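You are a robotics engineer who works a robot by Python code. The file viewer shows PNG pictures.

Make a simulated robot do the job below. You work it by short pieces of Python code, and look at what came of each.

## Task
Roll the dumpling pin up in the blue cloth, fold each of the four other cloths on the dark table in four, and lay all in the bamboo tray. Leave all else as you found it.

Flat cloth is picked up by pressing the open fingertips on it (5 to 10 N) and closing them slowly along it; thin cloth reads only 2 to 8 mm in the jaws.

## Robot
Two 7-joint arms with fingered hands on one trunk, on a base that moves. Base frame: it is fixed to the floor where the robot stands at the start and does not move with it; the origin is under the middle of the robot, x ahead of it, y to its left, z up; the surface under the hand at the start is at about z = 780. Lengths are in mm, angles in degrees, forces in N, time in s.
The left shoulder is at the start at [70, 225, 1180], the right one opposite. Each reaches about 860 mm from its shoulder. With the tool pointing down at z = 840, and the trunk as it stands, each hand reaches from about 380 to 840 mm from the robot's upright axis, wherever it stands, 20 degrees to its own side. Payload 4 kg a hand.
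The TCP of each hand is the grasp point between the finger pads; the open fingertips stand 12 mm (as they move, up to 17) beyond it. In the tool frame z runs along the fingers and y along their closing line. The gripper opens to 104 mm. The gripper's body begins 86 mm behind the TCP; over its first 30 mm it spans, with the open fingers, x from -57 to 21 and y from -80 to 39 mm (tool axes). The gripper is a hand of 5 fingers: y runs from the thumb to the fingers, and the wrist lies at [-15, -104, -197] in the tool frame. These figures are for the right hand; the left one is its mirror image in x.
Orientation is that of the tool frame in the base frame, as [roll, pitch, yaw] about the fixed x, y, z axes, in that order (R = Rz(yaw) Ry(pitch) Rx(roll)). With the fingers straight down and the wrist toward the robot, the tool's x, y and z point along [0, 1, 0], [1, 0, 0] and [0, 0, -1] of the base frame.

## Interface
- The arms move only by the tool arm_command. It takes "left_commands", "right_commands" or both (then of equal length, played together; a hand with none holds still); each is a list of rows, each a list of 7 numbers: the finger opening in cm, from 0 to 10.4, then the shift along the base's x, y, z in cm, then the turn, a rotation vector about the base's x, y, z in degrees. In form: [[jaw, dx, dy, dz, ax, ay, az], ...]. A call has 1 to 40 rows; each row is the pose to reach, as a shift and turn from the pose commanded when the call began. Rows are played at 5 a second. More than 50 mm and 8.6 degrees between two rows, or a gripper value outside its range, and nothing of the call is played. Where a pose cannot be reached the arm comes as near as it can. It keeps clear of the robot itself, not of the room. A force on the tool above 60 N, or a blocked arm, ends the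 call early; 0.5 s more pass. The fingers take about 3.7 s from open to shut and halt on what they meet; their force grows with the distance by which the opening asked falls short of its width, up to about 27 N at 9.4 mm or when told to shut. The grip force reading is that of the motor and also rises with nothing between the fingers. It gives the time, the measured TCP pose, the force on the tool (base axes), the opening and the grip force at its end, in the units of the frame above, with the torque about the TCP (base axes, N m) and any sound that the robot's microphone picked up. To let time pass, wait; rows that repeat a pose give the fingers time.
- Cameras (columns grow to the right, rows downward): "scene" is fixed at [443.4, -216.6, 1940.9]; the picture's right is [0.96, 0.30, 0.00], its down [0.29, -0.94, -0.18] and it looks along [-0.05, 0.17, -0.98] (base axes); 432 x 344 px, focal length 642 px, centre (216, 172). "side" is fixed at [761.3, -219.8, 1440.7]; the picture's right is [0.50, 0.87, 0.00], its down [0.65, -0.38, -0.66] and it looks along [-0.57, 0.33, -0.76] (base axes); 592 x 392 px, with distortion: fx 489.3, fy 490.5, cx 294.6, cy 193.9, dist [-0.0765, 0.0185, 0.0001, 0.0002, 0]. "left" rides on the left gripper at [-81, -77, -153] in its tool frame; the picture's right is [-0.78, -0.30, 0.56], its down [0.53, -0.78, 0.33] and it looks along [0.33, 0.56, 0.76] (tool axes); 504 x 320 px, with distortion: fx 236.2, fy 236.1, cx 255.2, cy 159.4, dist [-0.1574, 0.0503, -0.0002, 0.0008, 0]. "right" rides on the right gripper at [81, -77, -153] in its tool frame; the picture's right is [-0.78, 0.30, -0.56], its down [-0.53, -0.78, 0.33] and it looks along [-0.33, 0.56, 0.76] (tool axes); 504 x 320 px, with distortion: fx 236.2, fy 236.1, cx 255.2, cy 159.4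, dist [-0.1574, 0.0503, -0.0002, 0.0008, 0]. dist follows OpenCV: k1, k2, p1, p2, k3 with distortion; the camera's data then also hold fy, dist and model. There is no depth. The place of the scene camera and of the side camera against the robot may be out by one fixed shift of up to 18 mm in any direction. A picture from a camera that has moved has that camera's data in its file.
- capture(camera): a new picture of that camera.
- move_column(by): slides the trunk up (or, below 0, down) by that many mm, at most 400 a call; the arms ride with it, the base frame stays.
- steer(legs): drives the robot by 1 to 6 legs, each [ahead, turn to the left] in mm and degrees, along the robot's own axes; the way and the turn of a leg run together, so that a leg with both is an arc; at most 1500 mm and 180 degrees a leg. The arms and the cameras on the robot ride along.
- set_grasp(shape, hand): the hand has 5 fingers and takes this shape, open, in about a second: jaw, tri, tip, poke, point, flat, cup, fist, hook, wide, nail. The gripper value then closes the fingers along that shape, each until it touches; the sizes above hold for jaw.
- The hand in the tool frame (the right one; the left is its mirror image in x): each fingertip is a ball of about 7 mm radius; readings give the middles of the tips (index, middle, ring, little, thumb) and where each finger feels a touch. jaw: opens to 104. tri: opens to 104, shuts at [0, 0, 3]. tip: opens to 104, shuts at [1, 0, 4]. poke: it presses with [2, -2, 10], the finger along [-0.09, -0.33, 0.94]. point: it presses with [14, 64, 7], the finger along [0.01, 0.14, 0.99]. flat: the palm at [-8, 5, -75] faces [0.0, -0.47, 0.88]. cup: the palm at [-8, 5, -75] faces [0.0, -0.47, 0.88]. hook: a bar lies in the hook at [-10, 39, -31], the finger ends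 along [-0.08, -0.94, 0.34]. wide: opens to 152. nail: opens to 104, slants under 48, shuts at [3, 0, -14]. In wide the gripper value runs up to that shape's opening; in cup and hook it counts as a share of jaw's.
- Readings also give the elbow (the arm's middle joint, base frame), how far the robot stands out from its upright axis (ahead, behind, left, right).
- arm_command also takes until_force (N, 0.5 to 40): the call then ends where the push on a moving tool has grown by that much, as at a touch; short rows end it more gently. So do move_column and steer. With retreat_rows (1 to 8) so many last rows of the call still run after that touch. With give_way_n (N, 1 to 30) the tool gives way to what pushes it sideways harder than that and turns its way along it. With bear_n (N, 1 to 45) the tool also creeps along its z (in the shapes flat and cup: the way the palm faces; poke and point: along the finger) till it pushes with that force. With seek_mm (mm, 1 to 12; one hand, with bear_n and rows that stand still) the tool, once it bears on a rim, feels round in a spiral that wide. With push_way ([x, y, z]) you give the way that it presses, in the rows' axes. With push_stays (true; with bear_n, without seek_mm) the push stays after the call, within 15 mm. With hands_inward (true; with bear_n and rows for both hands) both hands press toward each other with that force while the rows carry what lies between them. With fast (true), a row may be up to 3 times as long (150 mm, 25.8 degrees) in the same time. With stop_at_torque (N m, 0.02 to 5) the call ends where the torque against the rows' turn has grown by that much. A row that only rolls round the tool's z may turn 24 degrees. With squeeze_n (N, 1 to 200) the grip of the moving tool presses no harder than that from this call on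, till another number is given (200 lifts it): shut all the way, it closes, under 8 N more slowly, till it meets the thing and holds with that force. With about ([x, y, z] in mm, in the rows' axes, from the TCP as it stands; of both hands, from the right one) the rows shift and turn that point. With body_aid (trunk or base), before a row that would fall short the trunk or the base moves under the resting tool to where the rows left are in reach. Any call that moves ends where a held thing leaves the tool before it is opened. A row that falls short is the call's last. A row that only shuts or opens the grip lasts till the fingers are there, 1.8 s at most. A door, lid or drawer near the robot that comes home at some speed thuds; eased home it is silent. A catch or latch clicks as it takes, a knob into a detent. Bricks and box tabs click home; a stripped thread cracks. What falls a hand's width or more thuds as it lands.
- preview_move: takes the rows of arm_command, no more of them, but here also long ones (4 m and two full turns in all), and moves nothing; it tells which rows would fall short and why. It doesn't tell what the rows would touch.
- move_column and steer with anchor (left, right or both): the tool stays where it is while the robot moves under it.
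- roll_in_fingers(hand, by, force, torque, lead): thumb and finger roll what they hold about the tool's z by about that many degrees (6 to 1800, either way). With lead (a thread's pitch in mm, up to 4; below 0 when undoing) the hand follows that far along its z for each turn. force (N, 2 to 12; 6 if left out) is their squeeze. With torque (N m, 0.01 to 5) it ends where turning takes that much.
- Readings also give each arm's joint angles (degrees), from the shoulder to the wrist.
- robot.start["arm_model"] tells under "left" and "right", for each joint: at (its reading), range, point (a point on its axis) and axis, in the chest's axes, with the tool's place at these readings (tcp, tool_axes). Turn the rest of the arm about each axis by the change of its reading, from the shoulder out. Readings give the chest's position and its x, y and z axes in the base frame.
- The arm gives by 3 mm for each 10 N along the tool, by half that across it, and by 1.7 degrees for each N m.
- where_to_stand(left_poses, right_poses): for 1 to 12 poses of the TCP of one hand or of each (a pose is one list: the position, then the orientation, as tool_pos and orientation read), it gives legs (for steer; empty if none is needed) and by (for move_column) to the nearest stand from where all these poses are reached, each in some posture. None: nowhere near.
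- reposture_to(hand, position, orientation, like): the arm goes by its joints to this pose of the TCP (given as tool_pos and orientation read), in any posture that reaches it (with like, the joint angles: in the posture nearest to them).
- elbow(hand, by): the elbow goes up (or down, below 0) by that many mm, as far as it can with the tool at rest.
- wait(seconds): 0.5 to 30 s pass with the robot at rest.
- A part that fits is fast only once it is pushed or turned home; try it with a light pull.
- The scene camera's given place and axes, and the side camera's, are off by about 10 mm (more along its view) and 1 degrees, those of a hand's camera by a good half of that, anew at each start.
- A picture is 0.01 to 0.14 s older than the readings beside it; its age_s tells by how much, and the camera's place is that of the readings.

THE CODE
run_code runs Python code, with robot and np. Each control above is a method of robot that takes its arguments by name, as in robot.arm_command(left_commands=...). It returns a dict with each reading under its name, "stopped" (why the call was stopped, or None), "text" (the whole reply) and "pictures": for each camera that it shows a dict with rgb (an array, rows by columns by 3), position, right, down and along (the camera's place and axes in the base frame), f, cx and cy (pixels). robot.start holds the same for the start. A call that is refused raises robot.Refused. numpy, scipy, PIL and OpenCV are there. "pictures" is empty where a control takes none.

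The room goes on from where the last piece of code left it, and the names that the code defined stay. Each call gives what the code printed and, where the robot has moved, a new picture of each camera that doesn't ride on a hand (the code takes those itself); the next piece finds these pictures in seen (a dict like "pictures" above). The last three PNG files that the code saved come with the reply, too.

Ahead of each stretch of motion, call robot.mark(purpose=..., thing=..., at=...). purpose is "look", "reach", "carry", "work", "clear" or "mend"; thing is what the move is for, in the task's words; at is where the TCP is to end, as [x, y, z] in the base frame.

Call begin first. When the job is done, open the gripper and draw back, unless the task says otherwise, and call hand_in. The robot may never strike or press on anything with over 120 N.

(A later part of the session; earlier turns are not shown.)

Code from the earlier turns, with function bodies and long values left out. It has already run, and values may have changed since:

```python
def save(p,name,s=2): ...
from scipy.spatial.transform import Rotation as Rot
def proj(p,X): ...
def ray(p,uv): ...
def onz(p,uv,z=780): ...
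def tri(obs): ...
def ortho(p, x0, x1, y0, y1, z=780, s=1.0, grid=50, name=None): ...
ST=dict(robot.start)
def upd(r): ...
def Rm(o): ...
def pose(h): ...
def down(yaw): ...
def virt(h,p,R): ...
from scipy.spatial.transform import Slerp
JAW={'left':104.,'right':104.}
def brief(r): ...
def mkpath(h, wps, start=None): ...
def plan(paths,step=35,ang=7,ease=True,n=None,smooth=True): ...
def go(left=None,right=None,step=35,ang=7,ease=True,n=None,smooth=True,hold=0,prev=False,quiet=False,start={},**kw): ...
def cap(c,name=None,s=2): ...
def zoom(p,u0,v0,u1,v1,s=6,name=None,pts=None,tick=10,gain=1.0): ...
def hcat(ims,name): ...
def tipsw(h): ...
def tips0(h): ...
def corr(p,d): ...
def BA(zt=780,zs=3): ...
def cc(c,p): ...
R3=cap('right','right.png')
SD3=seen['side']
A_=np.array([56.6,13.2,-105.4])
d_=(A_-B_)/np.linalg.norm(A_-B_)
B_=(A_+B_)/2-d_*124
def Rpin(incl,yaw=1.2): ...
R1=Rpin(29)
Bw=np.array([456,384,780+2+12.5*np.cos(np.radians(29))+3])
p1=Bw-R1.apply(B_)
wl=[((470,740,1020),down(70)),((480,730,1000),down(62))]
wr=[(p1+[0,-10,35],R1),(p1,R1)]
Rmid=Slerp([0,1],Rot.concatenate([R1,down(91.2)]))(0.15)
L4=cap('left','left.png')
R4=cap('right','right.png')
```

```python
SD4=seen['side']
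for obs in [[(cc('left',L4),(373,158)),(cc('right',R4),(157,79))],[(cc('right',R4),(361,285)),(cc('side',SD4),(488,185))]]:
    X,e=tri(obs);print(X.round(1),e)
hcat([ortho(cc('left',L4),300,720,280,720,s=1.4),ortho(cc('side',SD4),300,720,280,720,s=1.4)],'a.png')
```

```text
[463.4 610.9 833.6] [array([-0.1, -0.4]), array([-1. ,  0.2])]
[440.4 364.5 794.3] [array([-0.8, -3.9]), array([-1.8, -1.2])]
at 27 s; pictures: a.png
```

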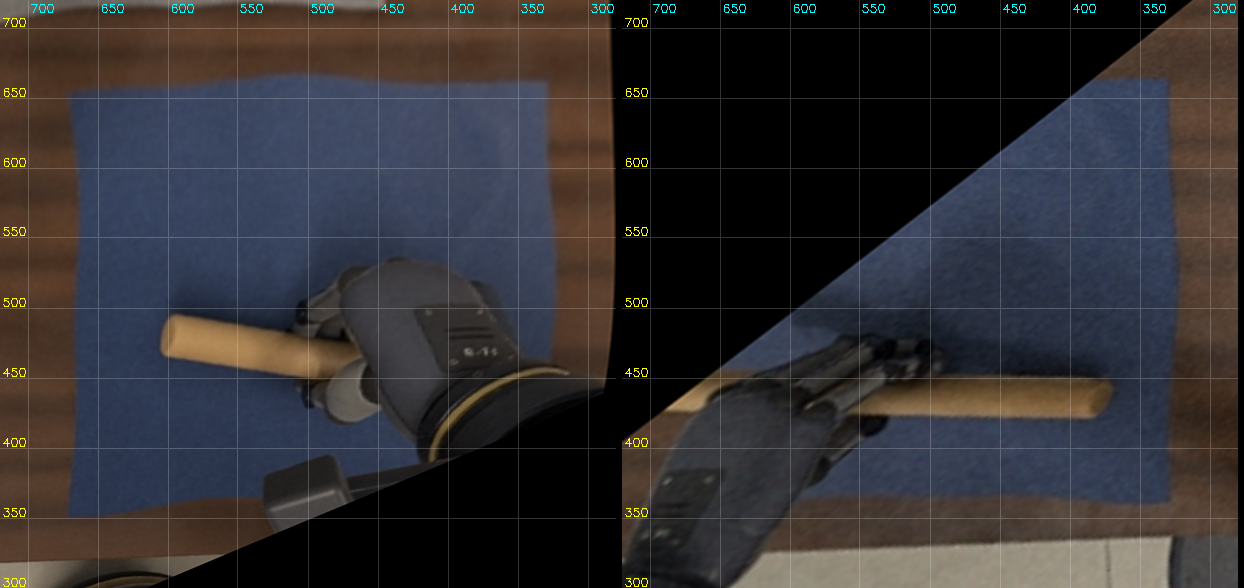

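```python
robot.mark(purpose='carry',thing='dumpling pin',at=[437,510,794])
go(right=[((437.5,509.5,794.5),down(93),13)],n=4,ease=False,quiet=True)
go(right=[(None,None,36)],n=7,ease=False)
L4=cap('left');R4=cap('right','right.png')
hcat([ortho(cc('left',L4),300,720,280,720,z=794,s=1.4),ortho(cc('right',R4),300,720,280,720,z=794,s=1.4)],'a.png')
```

```text
t=30.7 stopped=None
 L [479.7, 730.1, 999.9] [179.9, 0.0, 61.9] F=[0.7, 1.6, -0.1] open=103.8 grip=0.0
 R [437.8, 509.1, 795.0] [-180.0, 0.1, 93.0] F=[0.6, 0.9, 1.1] open=35.7 grip=0.0
  right joints allow a turn about the tool's z of: [50.0, -220.0]
at 31 s; pictures: scene, side, right.png, a.png
```

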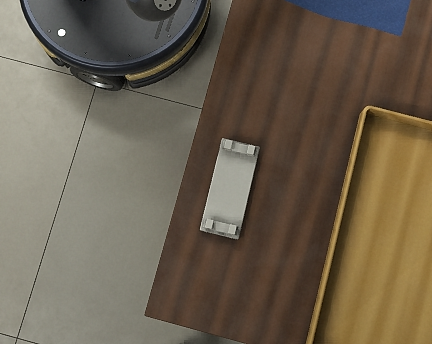

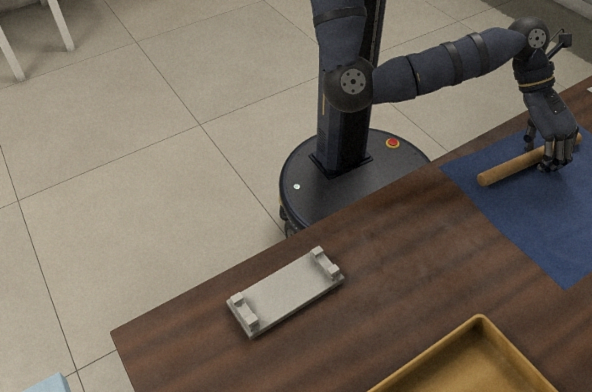

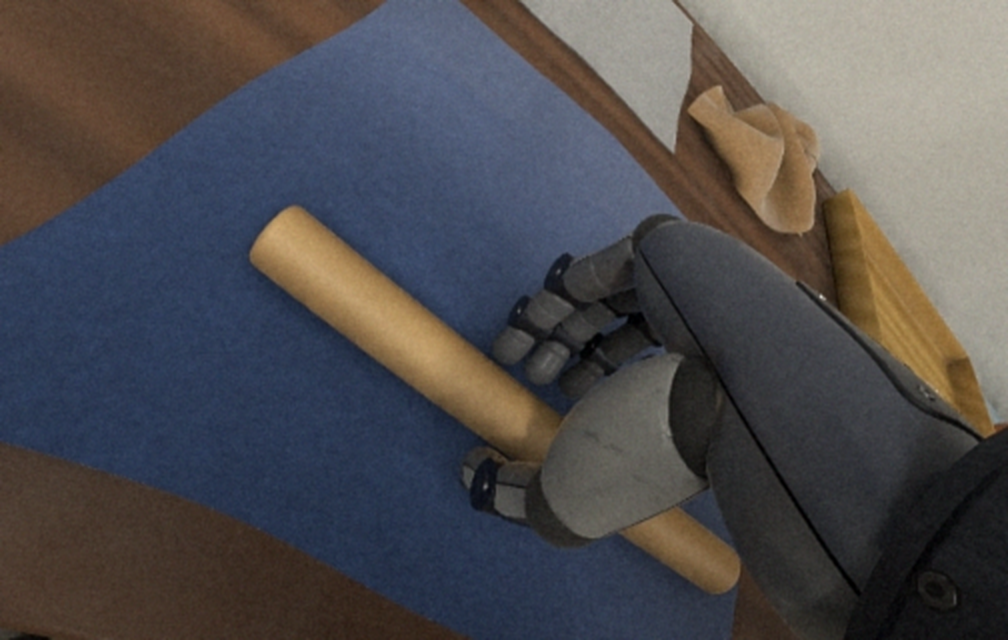

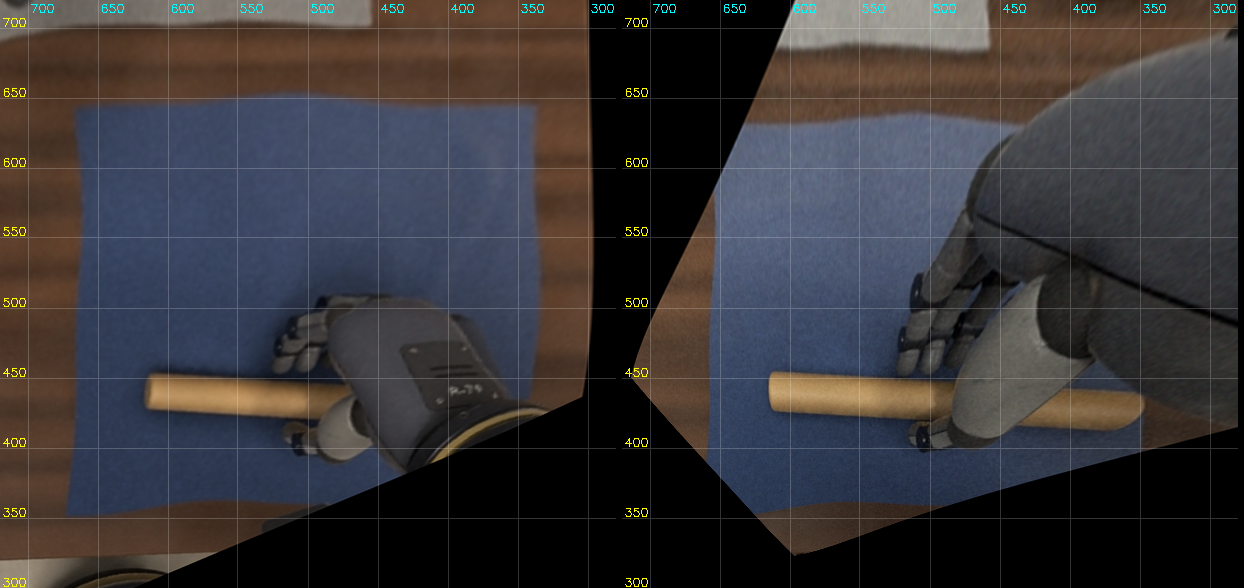

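```python
robot.mark(purpose='reach',thing='near edge of the blue cloth',at=[382,398,792])
wr=[((436,505,840),down(94),36),((395,425,850),down(100),30),((380,398,825),down(103),28)]
wl=[((460,705,960),down(66),80),((400,625,870),down(76),40),((380,598,825),down(79),28)]
go(right=wr,left=wl,prev=True)
go(right=wr,left=wl,step=22)
L5=cap('left','left.png');R5=cap('right','right.png')
print(ST['left_fingertips'],ST['right_fingertips'])
hcat([ortho(cc('left',L5),300,600,300,700,z=781,s=1.6,grid=25),ortho(cc('right',R5),300,600,300,700,z=781,s=1.6,grid=25)],'a.png')
```

```text
8 rows: every row is in reach
t=33.7 stopped=None
 L [380.6, 597.7, 825.5] [179.9, 0.1, 79.2] F=[-0.2, 2.1, -0.3] open=27.9 grip=0.0
 R [380.0, 398.4, 824.8] [-179.9, 0.1, 103.0] F=[1.0, 0.7, 1.1] open=29.1 grip=0.1
  left joints allow a turn about the tool's z of: [60.0, -90.0]
  right joints allow a turn about the tool's z of: [40.0, -240.0]
[[-6.3, 19.7, 4.3], [10.7, 20.1, 4.1], [26.6, 22.2, -0.1], [43.4, 24.2, -12.1], [-0.1, -19.6, 2.2]] [[5.6, 20.7, 4.7], [-10.9, 21.1, 3.4], [-27.4, 21.9, -0.5], [-42.1, 24.3, -11.5], [-0.6, -22.3, 3.5]]
at 34 s; pictures: scene, side, left.png, right.png, a.png
```

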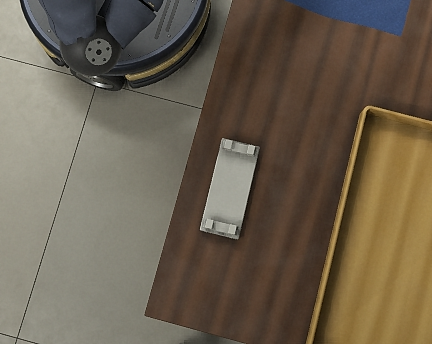

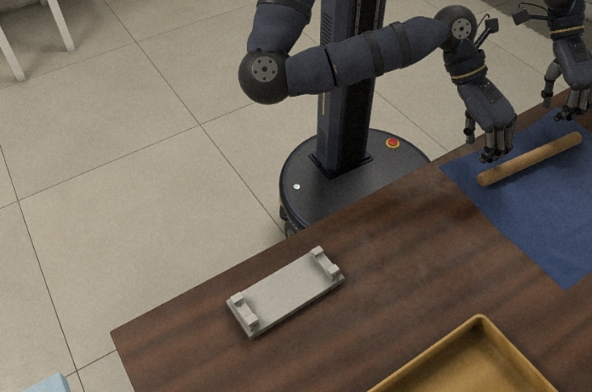

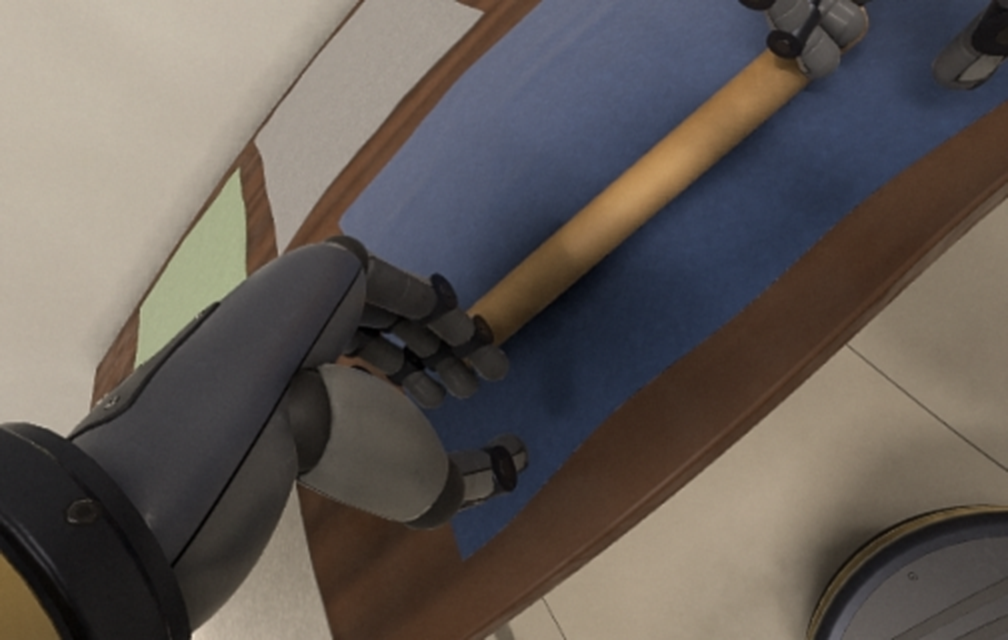

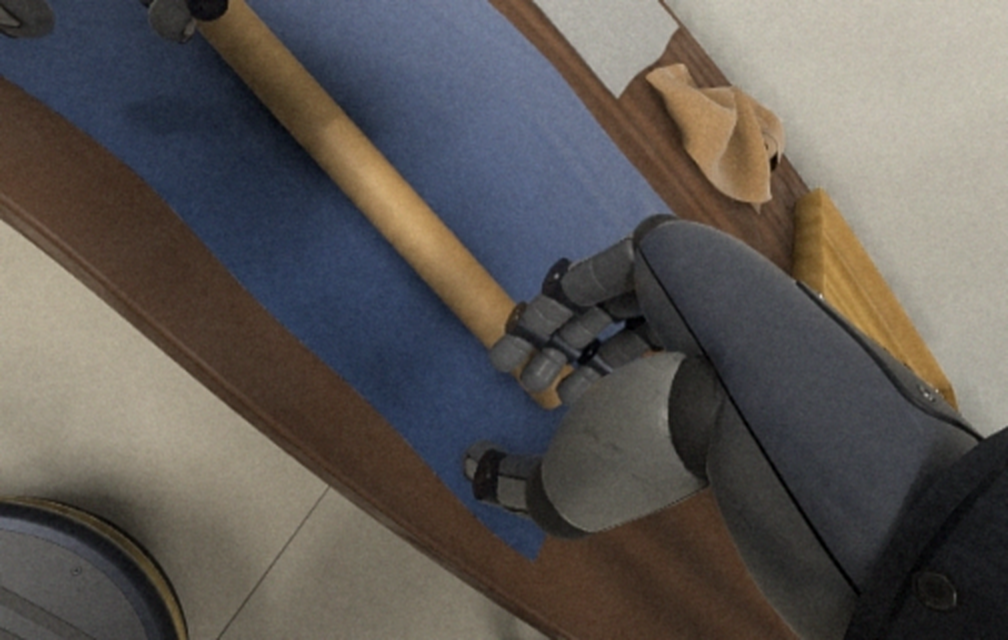

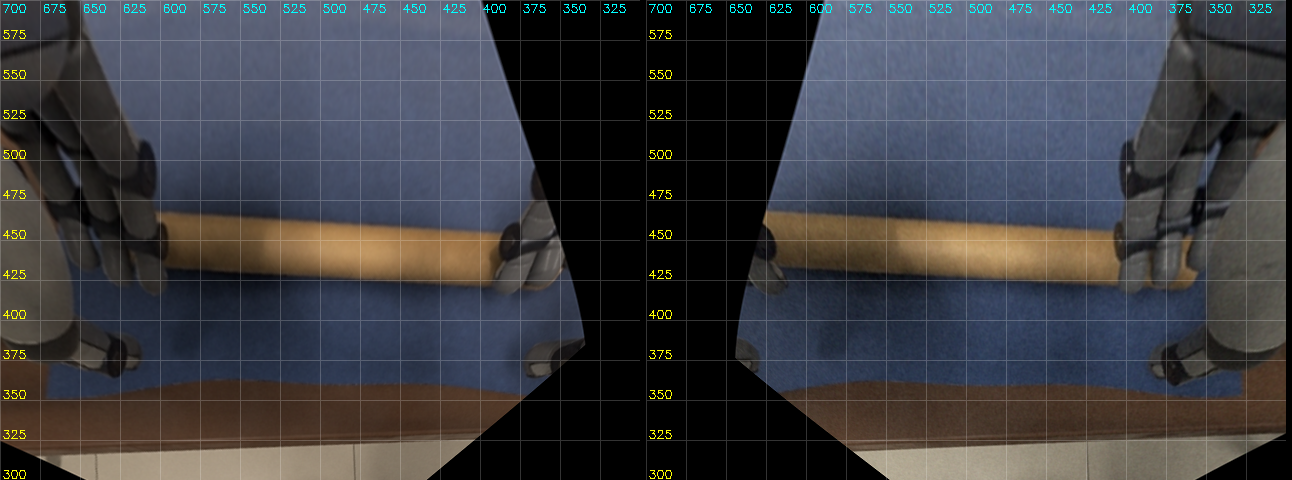

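```python
def rows_still(js): return [[j/10,0,0,0,0,0,0] for j in js]
def pinch(hands,bear=7,npress=5,dj=3.5,quiet=False):
    j0=max(JAW[h] for h in hands); n=max(2,int(j0/dj))
    cmd={h+'_commands':rows_still([JAW[h]]*npress+list(np.linspace(JAW[h],0,n+1)[1:])+[0,0]) for h in hands}
    r=upd(robot.arm_command(**cmd,bear_n=bear,squeeze_n=200))
    for h in hands: JAW[h]=0.
    if not quiet: brief(r)
    return r
go(right=[((381,398,795),down(103))],left=[((381,598,795),down(79))],step=15)
robot.mark(purpose='work',thing='blue cloth: pinch the edge',at=[381,398,791])
pinch(['left','right'])
L6=cap('left','left.png');R6=cap('right','right.png')
```

```text
t=35.0 stopped=None
 L [380.7, 597.4, 794.6] [179.9, 0.1, 79.0] F=[-0.5, 1.8, -0.7] open=28.8 grip=0.0
 R [380.7, 397.2, 794.9] [-179.8, 0.1, 103.0] F=[0.1, 0.5, 0.3] open=29.1 grip=0.0
  left joints allow a turn about the tool's z of: [60.0, -100.0]
  right joints allow a turn about the tool's z of: [50.0, -240.0]
t=37.3 stopped=stopped in row 7 (right hand): the held thing left the tool; the commanded pose is now the measured one
 L [381.9, 597.4, 790.5] [179.7, 0.0, 78.9] F=[-0.1, 1.4, 0.2] open=16.5 grip=13.3
 R [381.9, 398.4, 790.7] [-180.0, 0.1, 102.9] F=[0.3, 1.5, 0.0] open=15.0 grip=12.0
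  left joints allow a turn about the tool's z of: [60.0, -100.0]
  right joints allow a turn about the tool's z of: [50.0, -240.0]
  stopped in row 7 (right hand): the held thing left the tool; the commanded pose is now the measured one
at 38 s; pictures: scene, side, left.png, right.png
```

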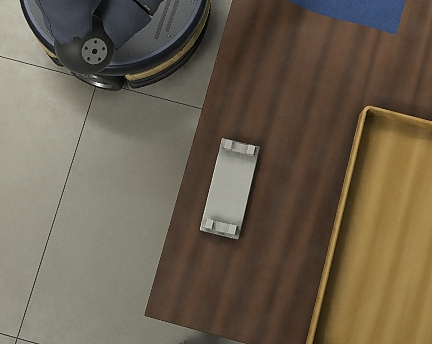

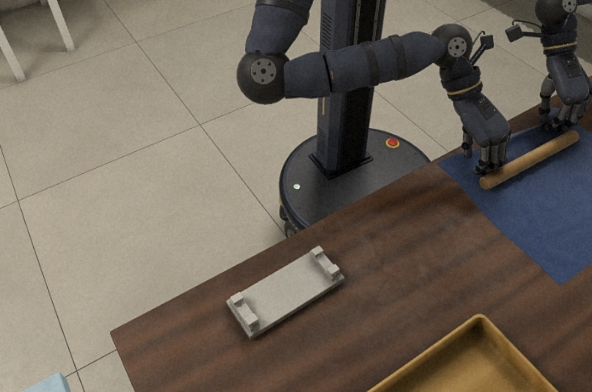

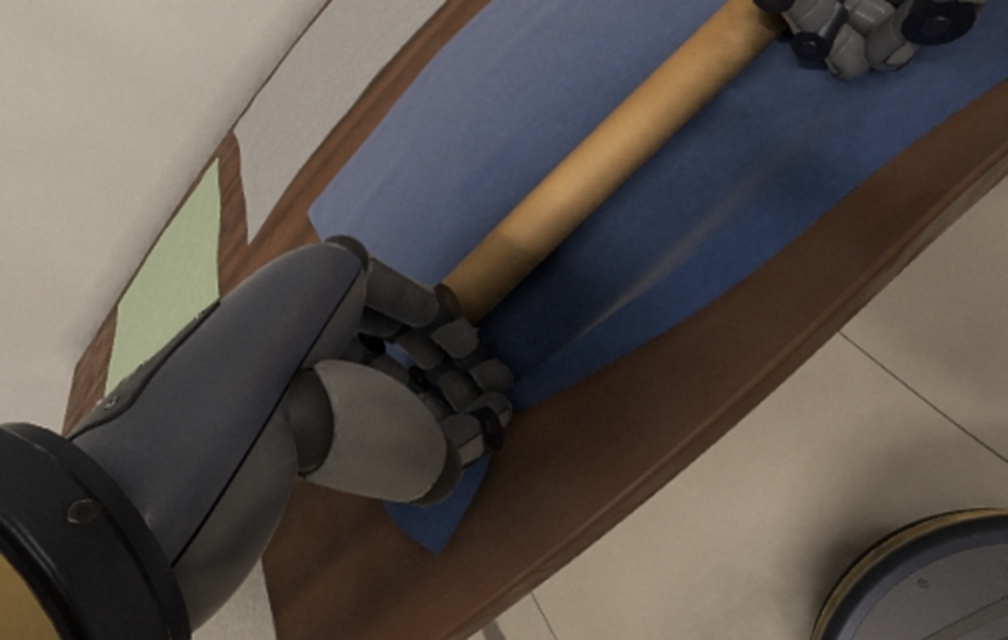

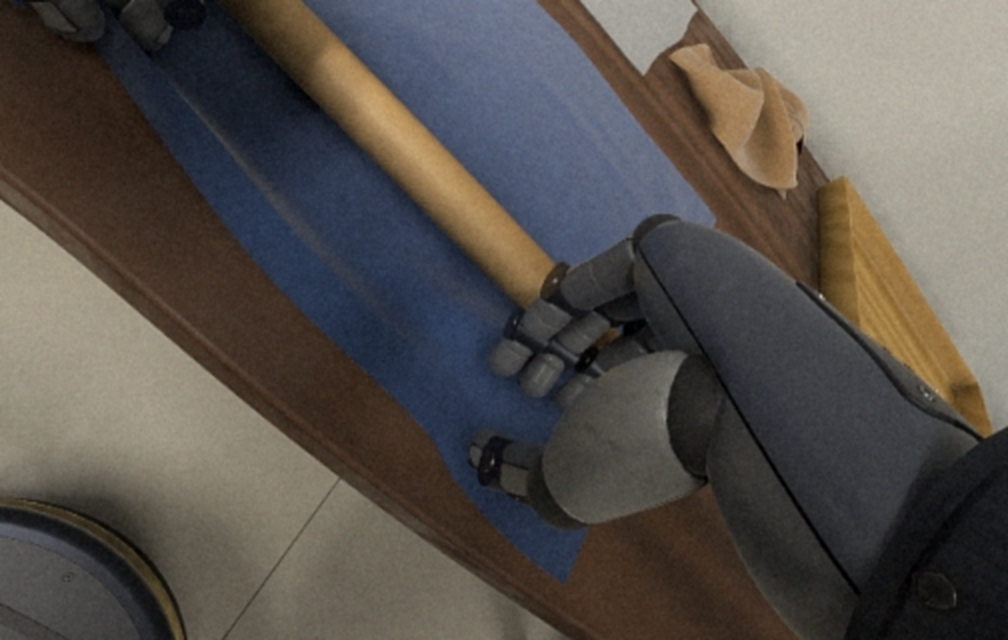

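```python
r=upd(robot.capture(camera='right')); print(r['text']); R6=r['pictures']['right']
L6=cap('left')
hcat([zoom(L6,180,130,330,290,4,gain=1.8),zoom(R6,180,130,330,290,4,gain=1.8)],'a.png')
```

```text
taken
at 39 s; pictures: a.png
```

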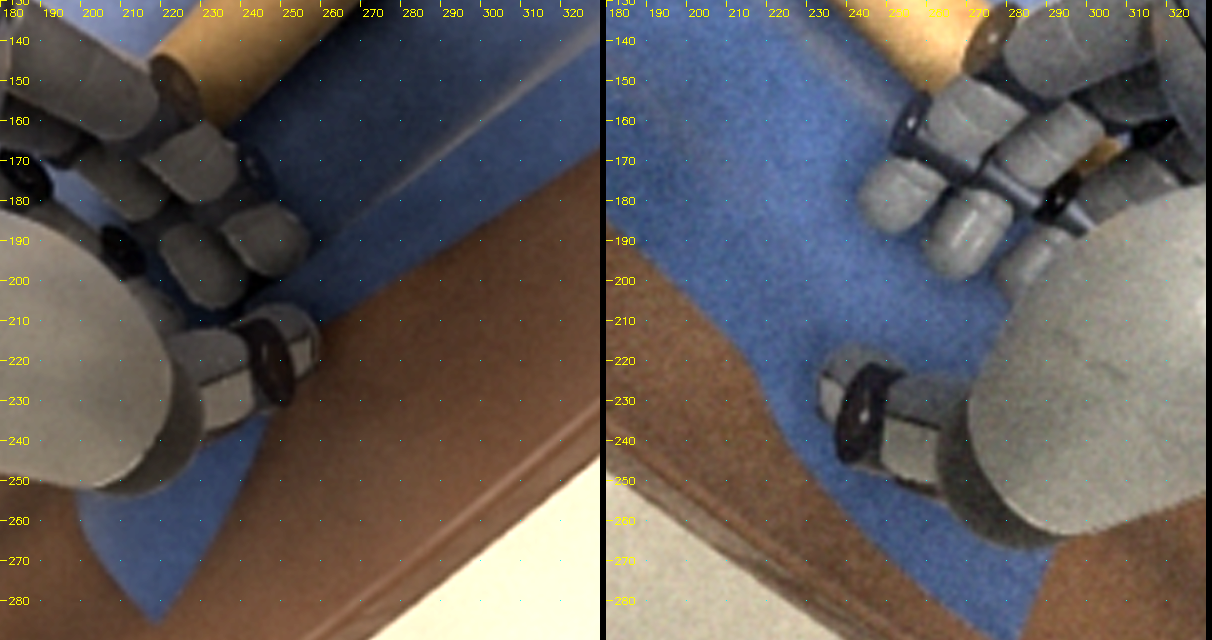

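```python
ST.update(robot.start); ST.update({})
r=upd(robot.arm_command(right_commands=rows_still([24,24,24,0,0,0]),bear_n=7,squeeze_n=200)); brief(r)
JAW['right']=0.
print(r['left_fingertips'],r['right_fingertips'])
L6=cap('left');R6=cap('right')
hcat([zoom(L6,180,130,330,290,4,gain=1.8),zoom(R6,180,130,330,290,4,gain=1.8)],'a.png')
```

```text
t=41.8 stopped=None
 L [381.5, 597.1, 791.7] [179.6, 0.0, 78.9] F=[1.0, 1.0, 1.8] open=9.3 grip=0.0
 R [381.8, 399.3, 792.5] [-180.0, 0.1, 103.0] F=[-0.2, 2.8, 5.2] open=0.0 grip=26.6
  right joints allow a turn about the tool's z of: [50.0, -240.0]
  left_touch: [-, -, -, -, [-4.0, -14.3, 12.0]]
[[-6.0, 10.2, 4.4], [11.2, 10.6, 3.3], [26.7, 5.6, -0.1], [43.0, 8.6, -12.1], [-0.3, -11.4, 2.5]] [[5.0, 2.6, 4.7], [-10.0, 3.1, 4.3], [-27.7, -0.9, 1.1], [-43.2, 2.6, -11.9], [-1.4, -5.7, 3.2]]
at 42 s; pictures: scene, side, a.png
```

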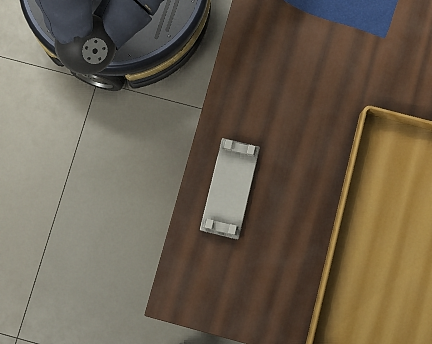

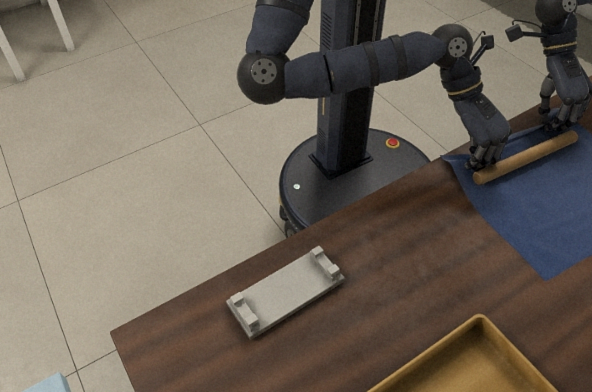

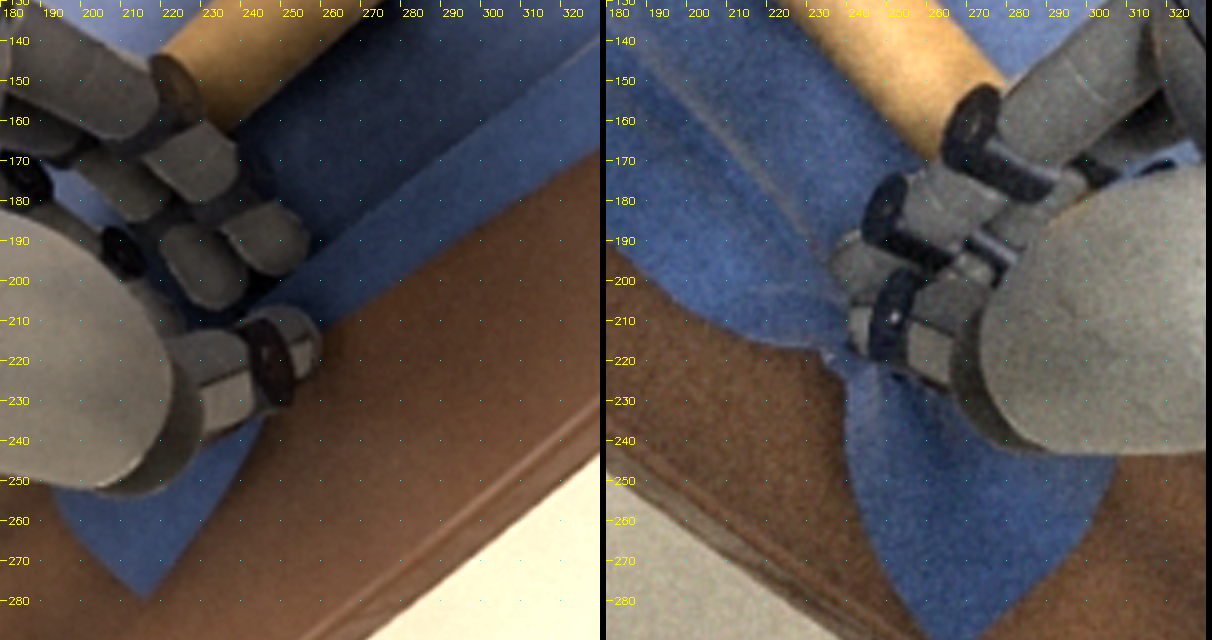

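```python
r=upd(robot.arm_command(left_commands=rows_still([9.3,9.3,0,0]),bear_n=6,squeeze_n=200)); brief(r)
JAW['left']=0.
print(r['left_fingertips'],r['right_fingertips'])
L6=cap('left','left.png');R6=cap('right','right.png')
hcat([zoom(L6,180,130,330,290,4,gain=1.8),zoom(R6,180,130,330,290,4,gain=1.8)],'a.png')
```

```text
t=44.0 stopped=None
 L [381.4, 596.2, 792.7] [179.7, 0.0, 78.9] F=[0.0, 1.0, 5.8] open=0.0 grip=27.5
 R [381.8, 399.2, 792.5] [179.9, 0.1, 103.0] F=[0.2, 2.9, 5.5] open=0.0 grip=26.6
  left joints allow a turn about the tool's z of: [60.0, -100.0]
  left_touch: [-, -, -, -, [-2.4, -10.0, 11.6]]
[[-6.9, 1.7, 4.2], [9.6, 3.2, 3.7], [26.9, 0.0, 0.3], [43.2, 2.0, -12.2], [0.2, -6.0, 4.2]] [[7.3, 2.9, 4.1], [-10.0, 3.1, 4.3], [-27.7, -0.9, 1.1], [-43.2, 2.6, -11.9], [-1.3, -4.5, 3.0]]
at 44 s; pictures: scene, side, left.png, right.png, a.png
```

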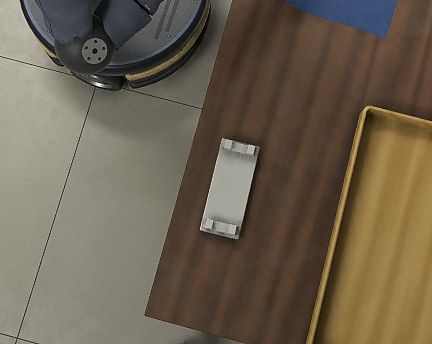

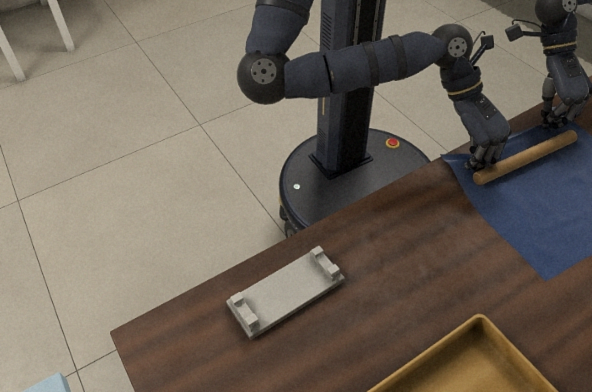

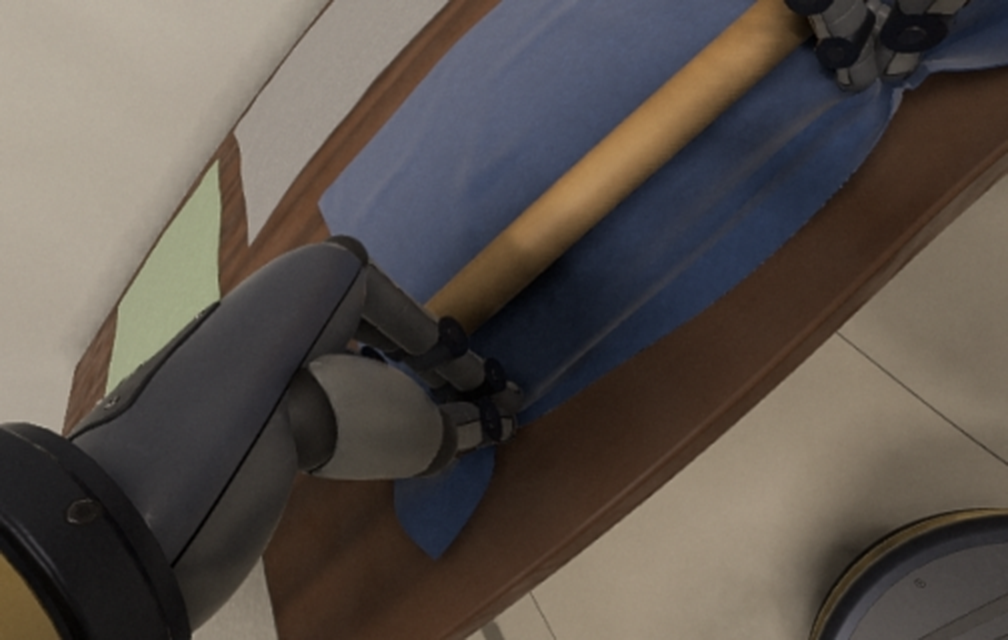

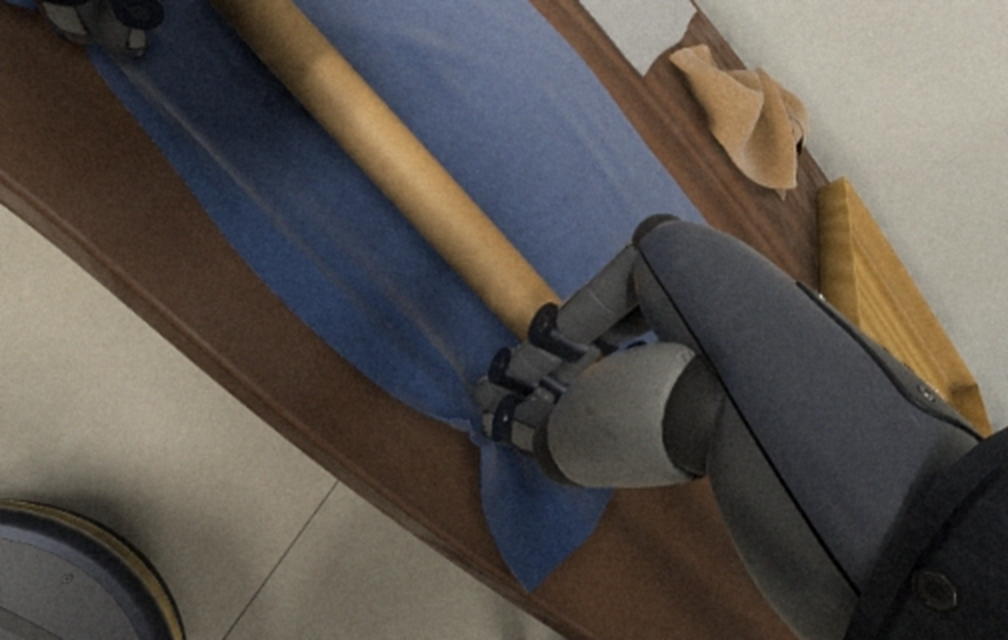

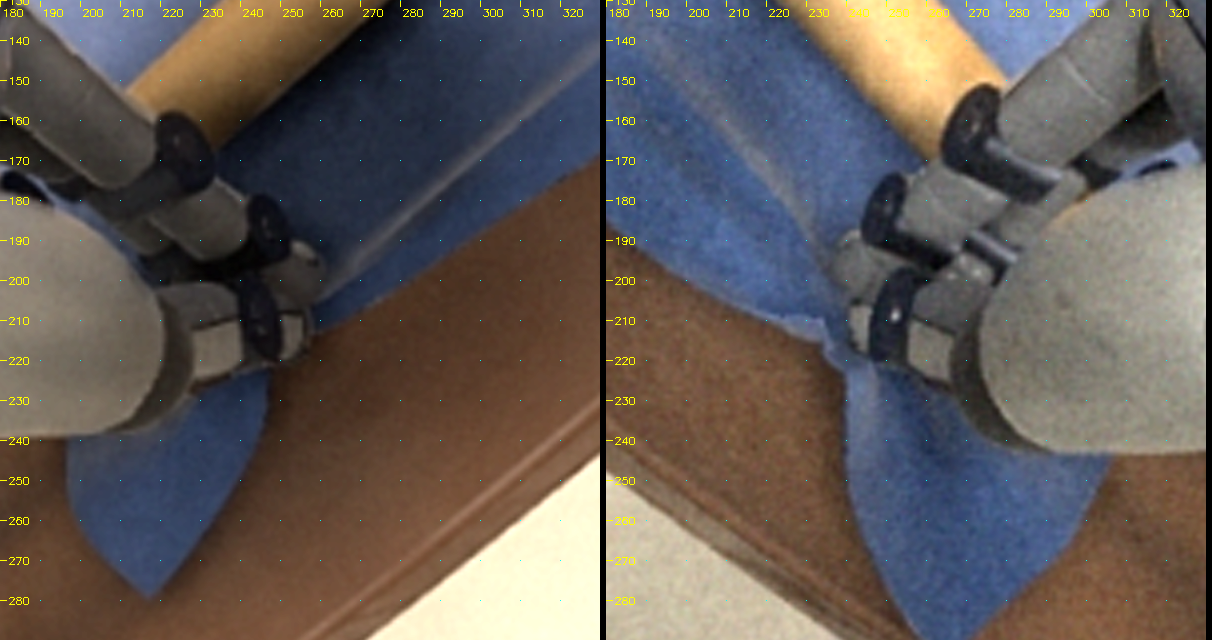

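```python
def tilt(R,a,axis='y'): return Rot.from_euler(axis,a,degrees=True)*R
robot.mark(purpose='work',thing='blue cloth: fold the edge over the pin',at=[420,399,832])
wr=[((386,399,812),tilt(down(103),2)),((412,399,832),tilt(down(103),6))]
wl=[((386,597,812),tilt(down(79),2)),((412,597,832),tilt(down(79),6))]
go(right=wr,left=wl,step=7)
L7=cap('left','left.png');R7=cap('right','right.png')
zoom(seen['side'],420,80,592,290,4,'a.png',gain=1.4);
```

```text
t=46.3 stopped=None
 L [412.7, 598.1, 829.4] [-174.3, 1.1, 78.9] F=[0.3, -0.8, -0.2] open=0.0 grip=26.9
 R [411.8, 398.8, 829.5] [-173.9, -1.3, 102.9] F=[-0.8, 3.6, -2.1] open=0.0 grip=27.1
  left joints allow a turn about the tool's z of: [50.0, -110.0]
  right joints allow a turn about the tool's z of: [110.0, -220.0]
at 47 s; pictures: scene, side, left.png, right.png, a.png
```

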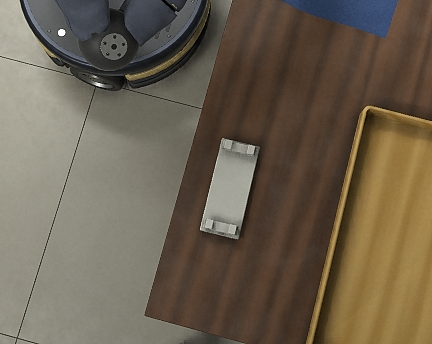

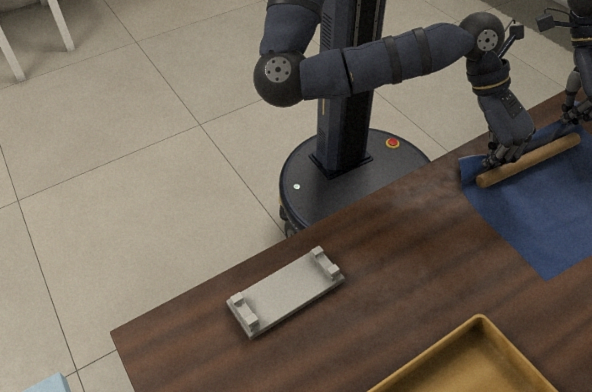

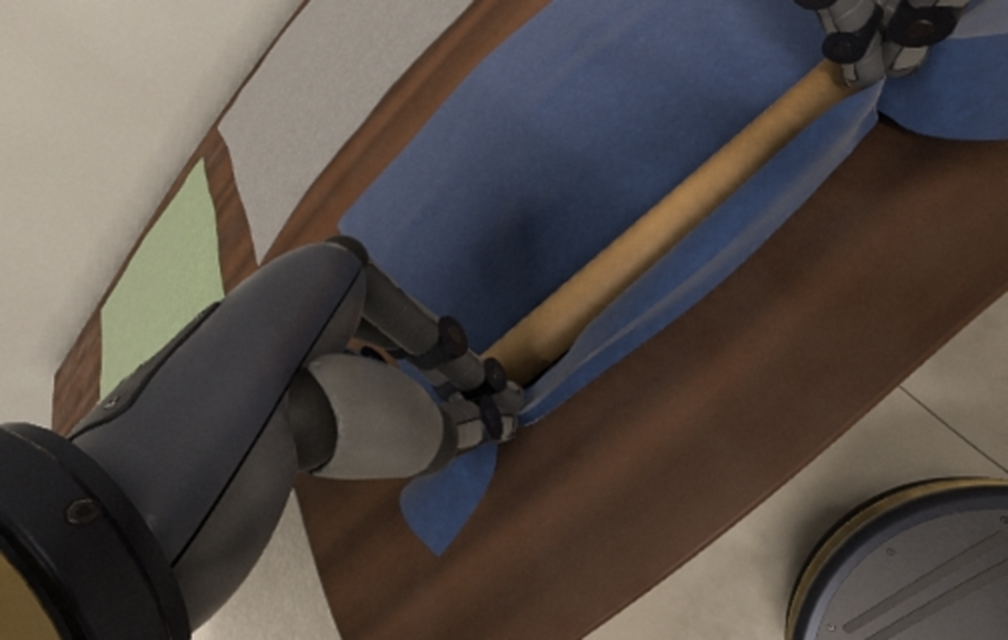

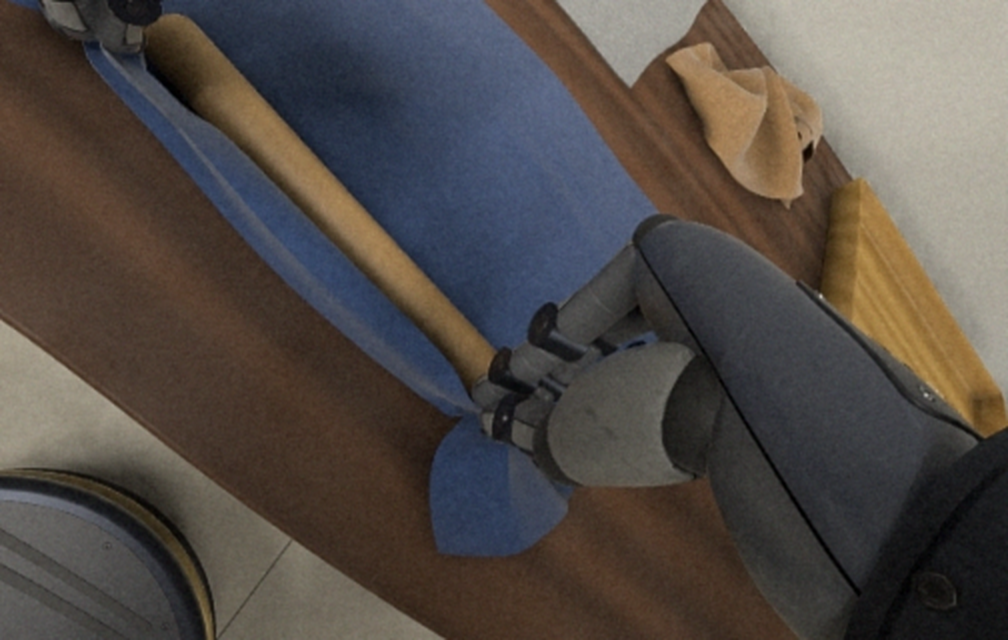

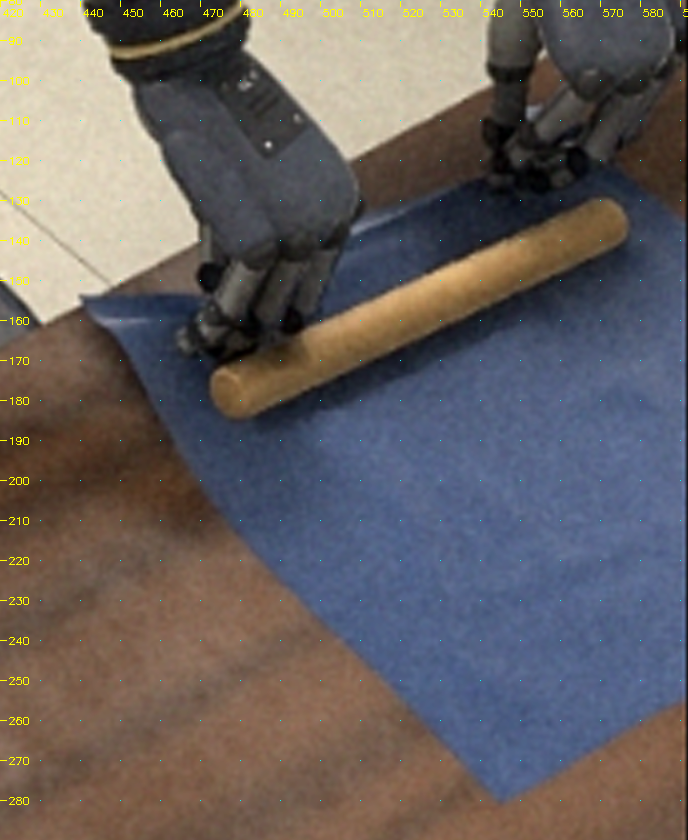

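```python
wr=[((440,399,832),tilt(down(102),10)),((466,399,822),tilt(down(101),14)),((480,399,806),tilt(down(100),16))]
wl=[((443,597,832),tilt(down(80),10)),((469,597,822),tilt(down(81),14)),((483,597,806),tilt(down(82),16))]
go(right=wr,left=wl,prev=True)
robot.mark(purpose='work',thing='blue cloth: fold the edge over the pin',at=[480,399,806])
go(right=wr,left=wl,step=7)
L7=cap('left','left.png');R7=cap('right','right.png');SD=cap('side')
zoom(SD,420,80,592,290,4,'a.png',gain=1.4);
```

```text
4 rows: every row is in reach
t=49.6 stopped=None
 L [483.0, 596.5, 805.7] [-164.2, 2.2, 82.4] F=[-0.7, -0.5, 0.9] open=0.0 grip=26.8
 R [480.7, 398.4, 805.6] [-164.4, -2.8, 99.6] F=[-1.2, 1.7, -0.7] open=0.0 grip=27.3
  left joints allow a turn about the tool's z of: [120.0, -130.0]
  right joints allow a turn about the tool's z of: [130.0, -120.0]
at 50 s; pictures: scene, side, left.png, right.png, a.png
```

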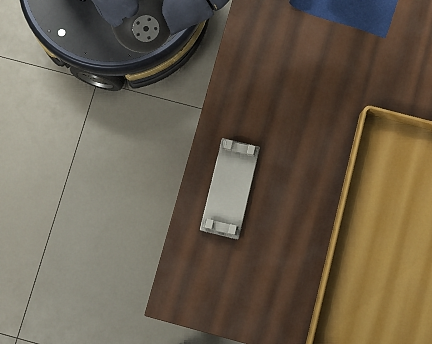

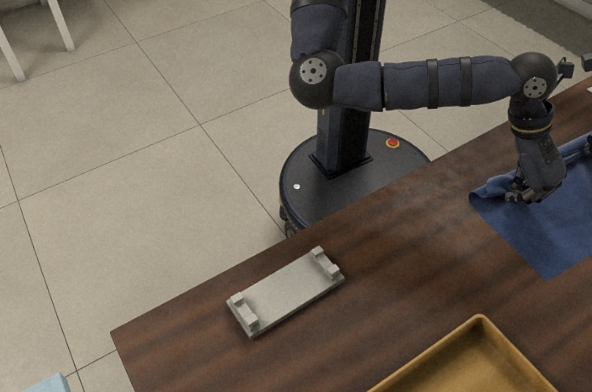

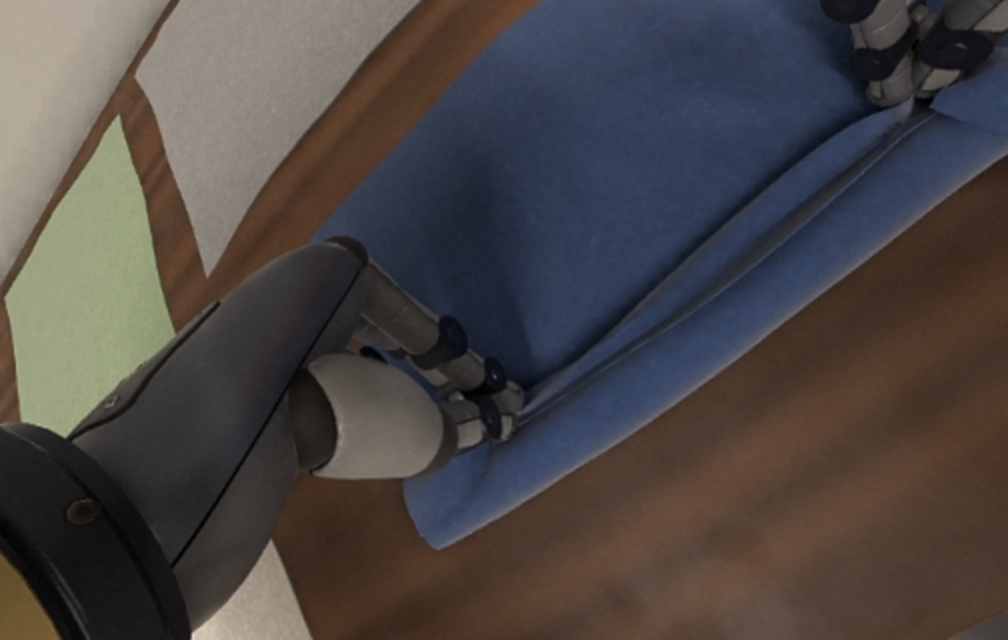

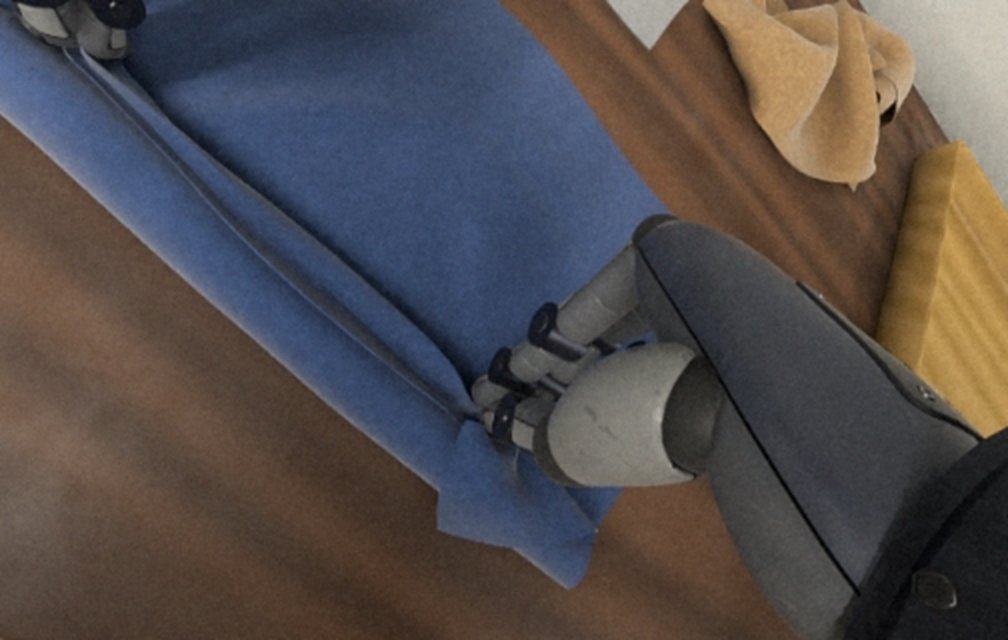

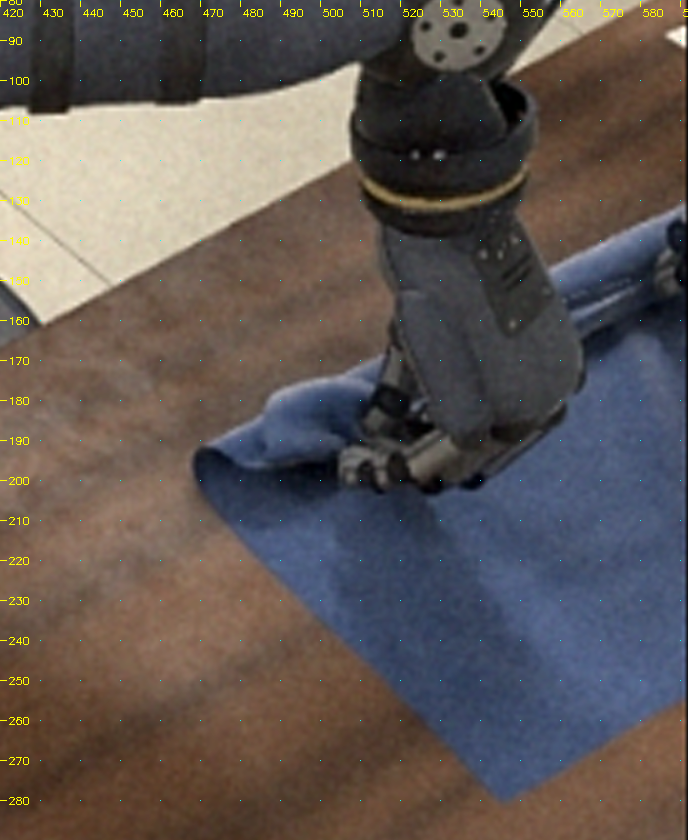

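```python
hcat([ortho(cc('left',L7),380,560,300,700,z=794,s=1.6,grid=25),ortho(cc('right',R7),380,560,300,700,z=794,s=1.6,grid=25)],'a.png')
hcat([zoom(L7,190,20,504,290,3.6,gain=1.8)],'b.png')
hcat([zoom(R7,0,0,320,300,3.4,gain=1.5)],'c.png')
```

```text
at 50 s; pictures: a.png, b.png, c.png
```

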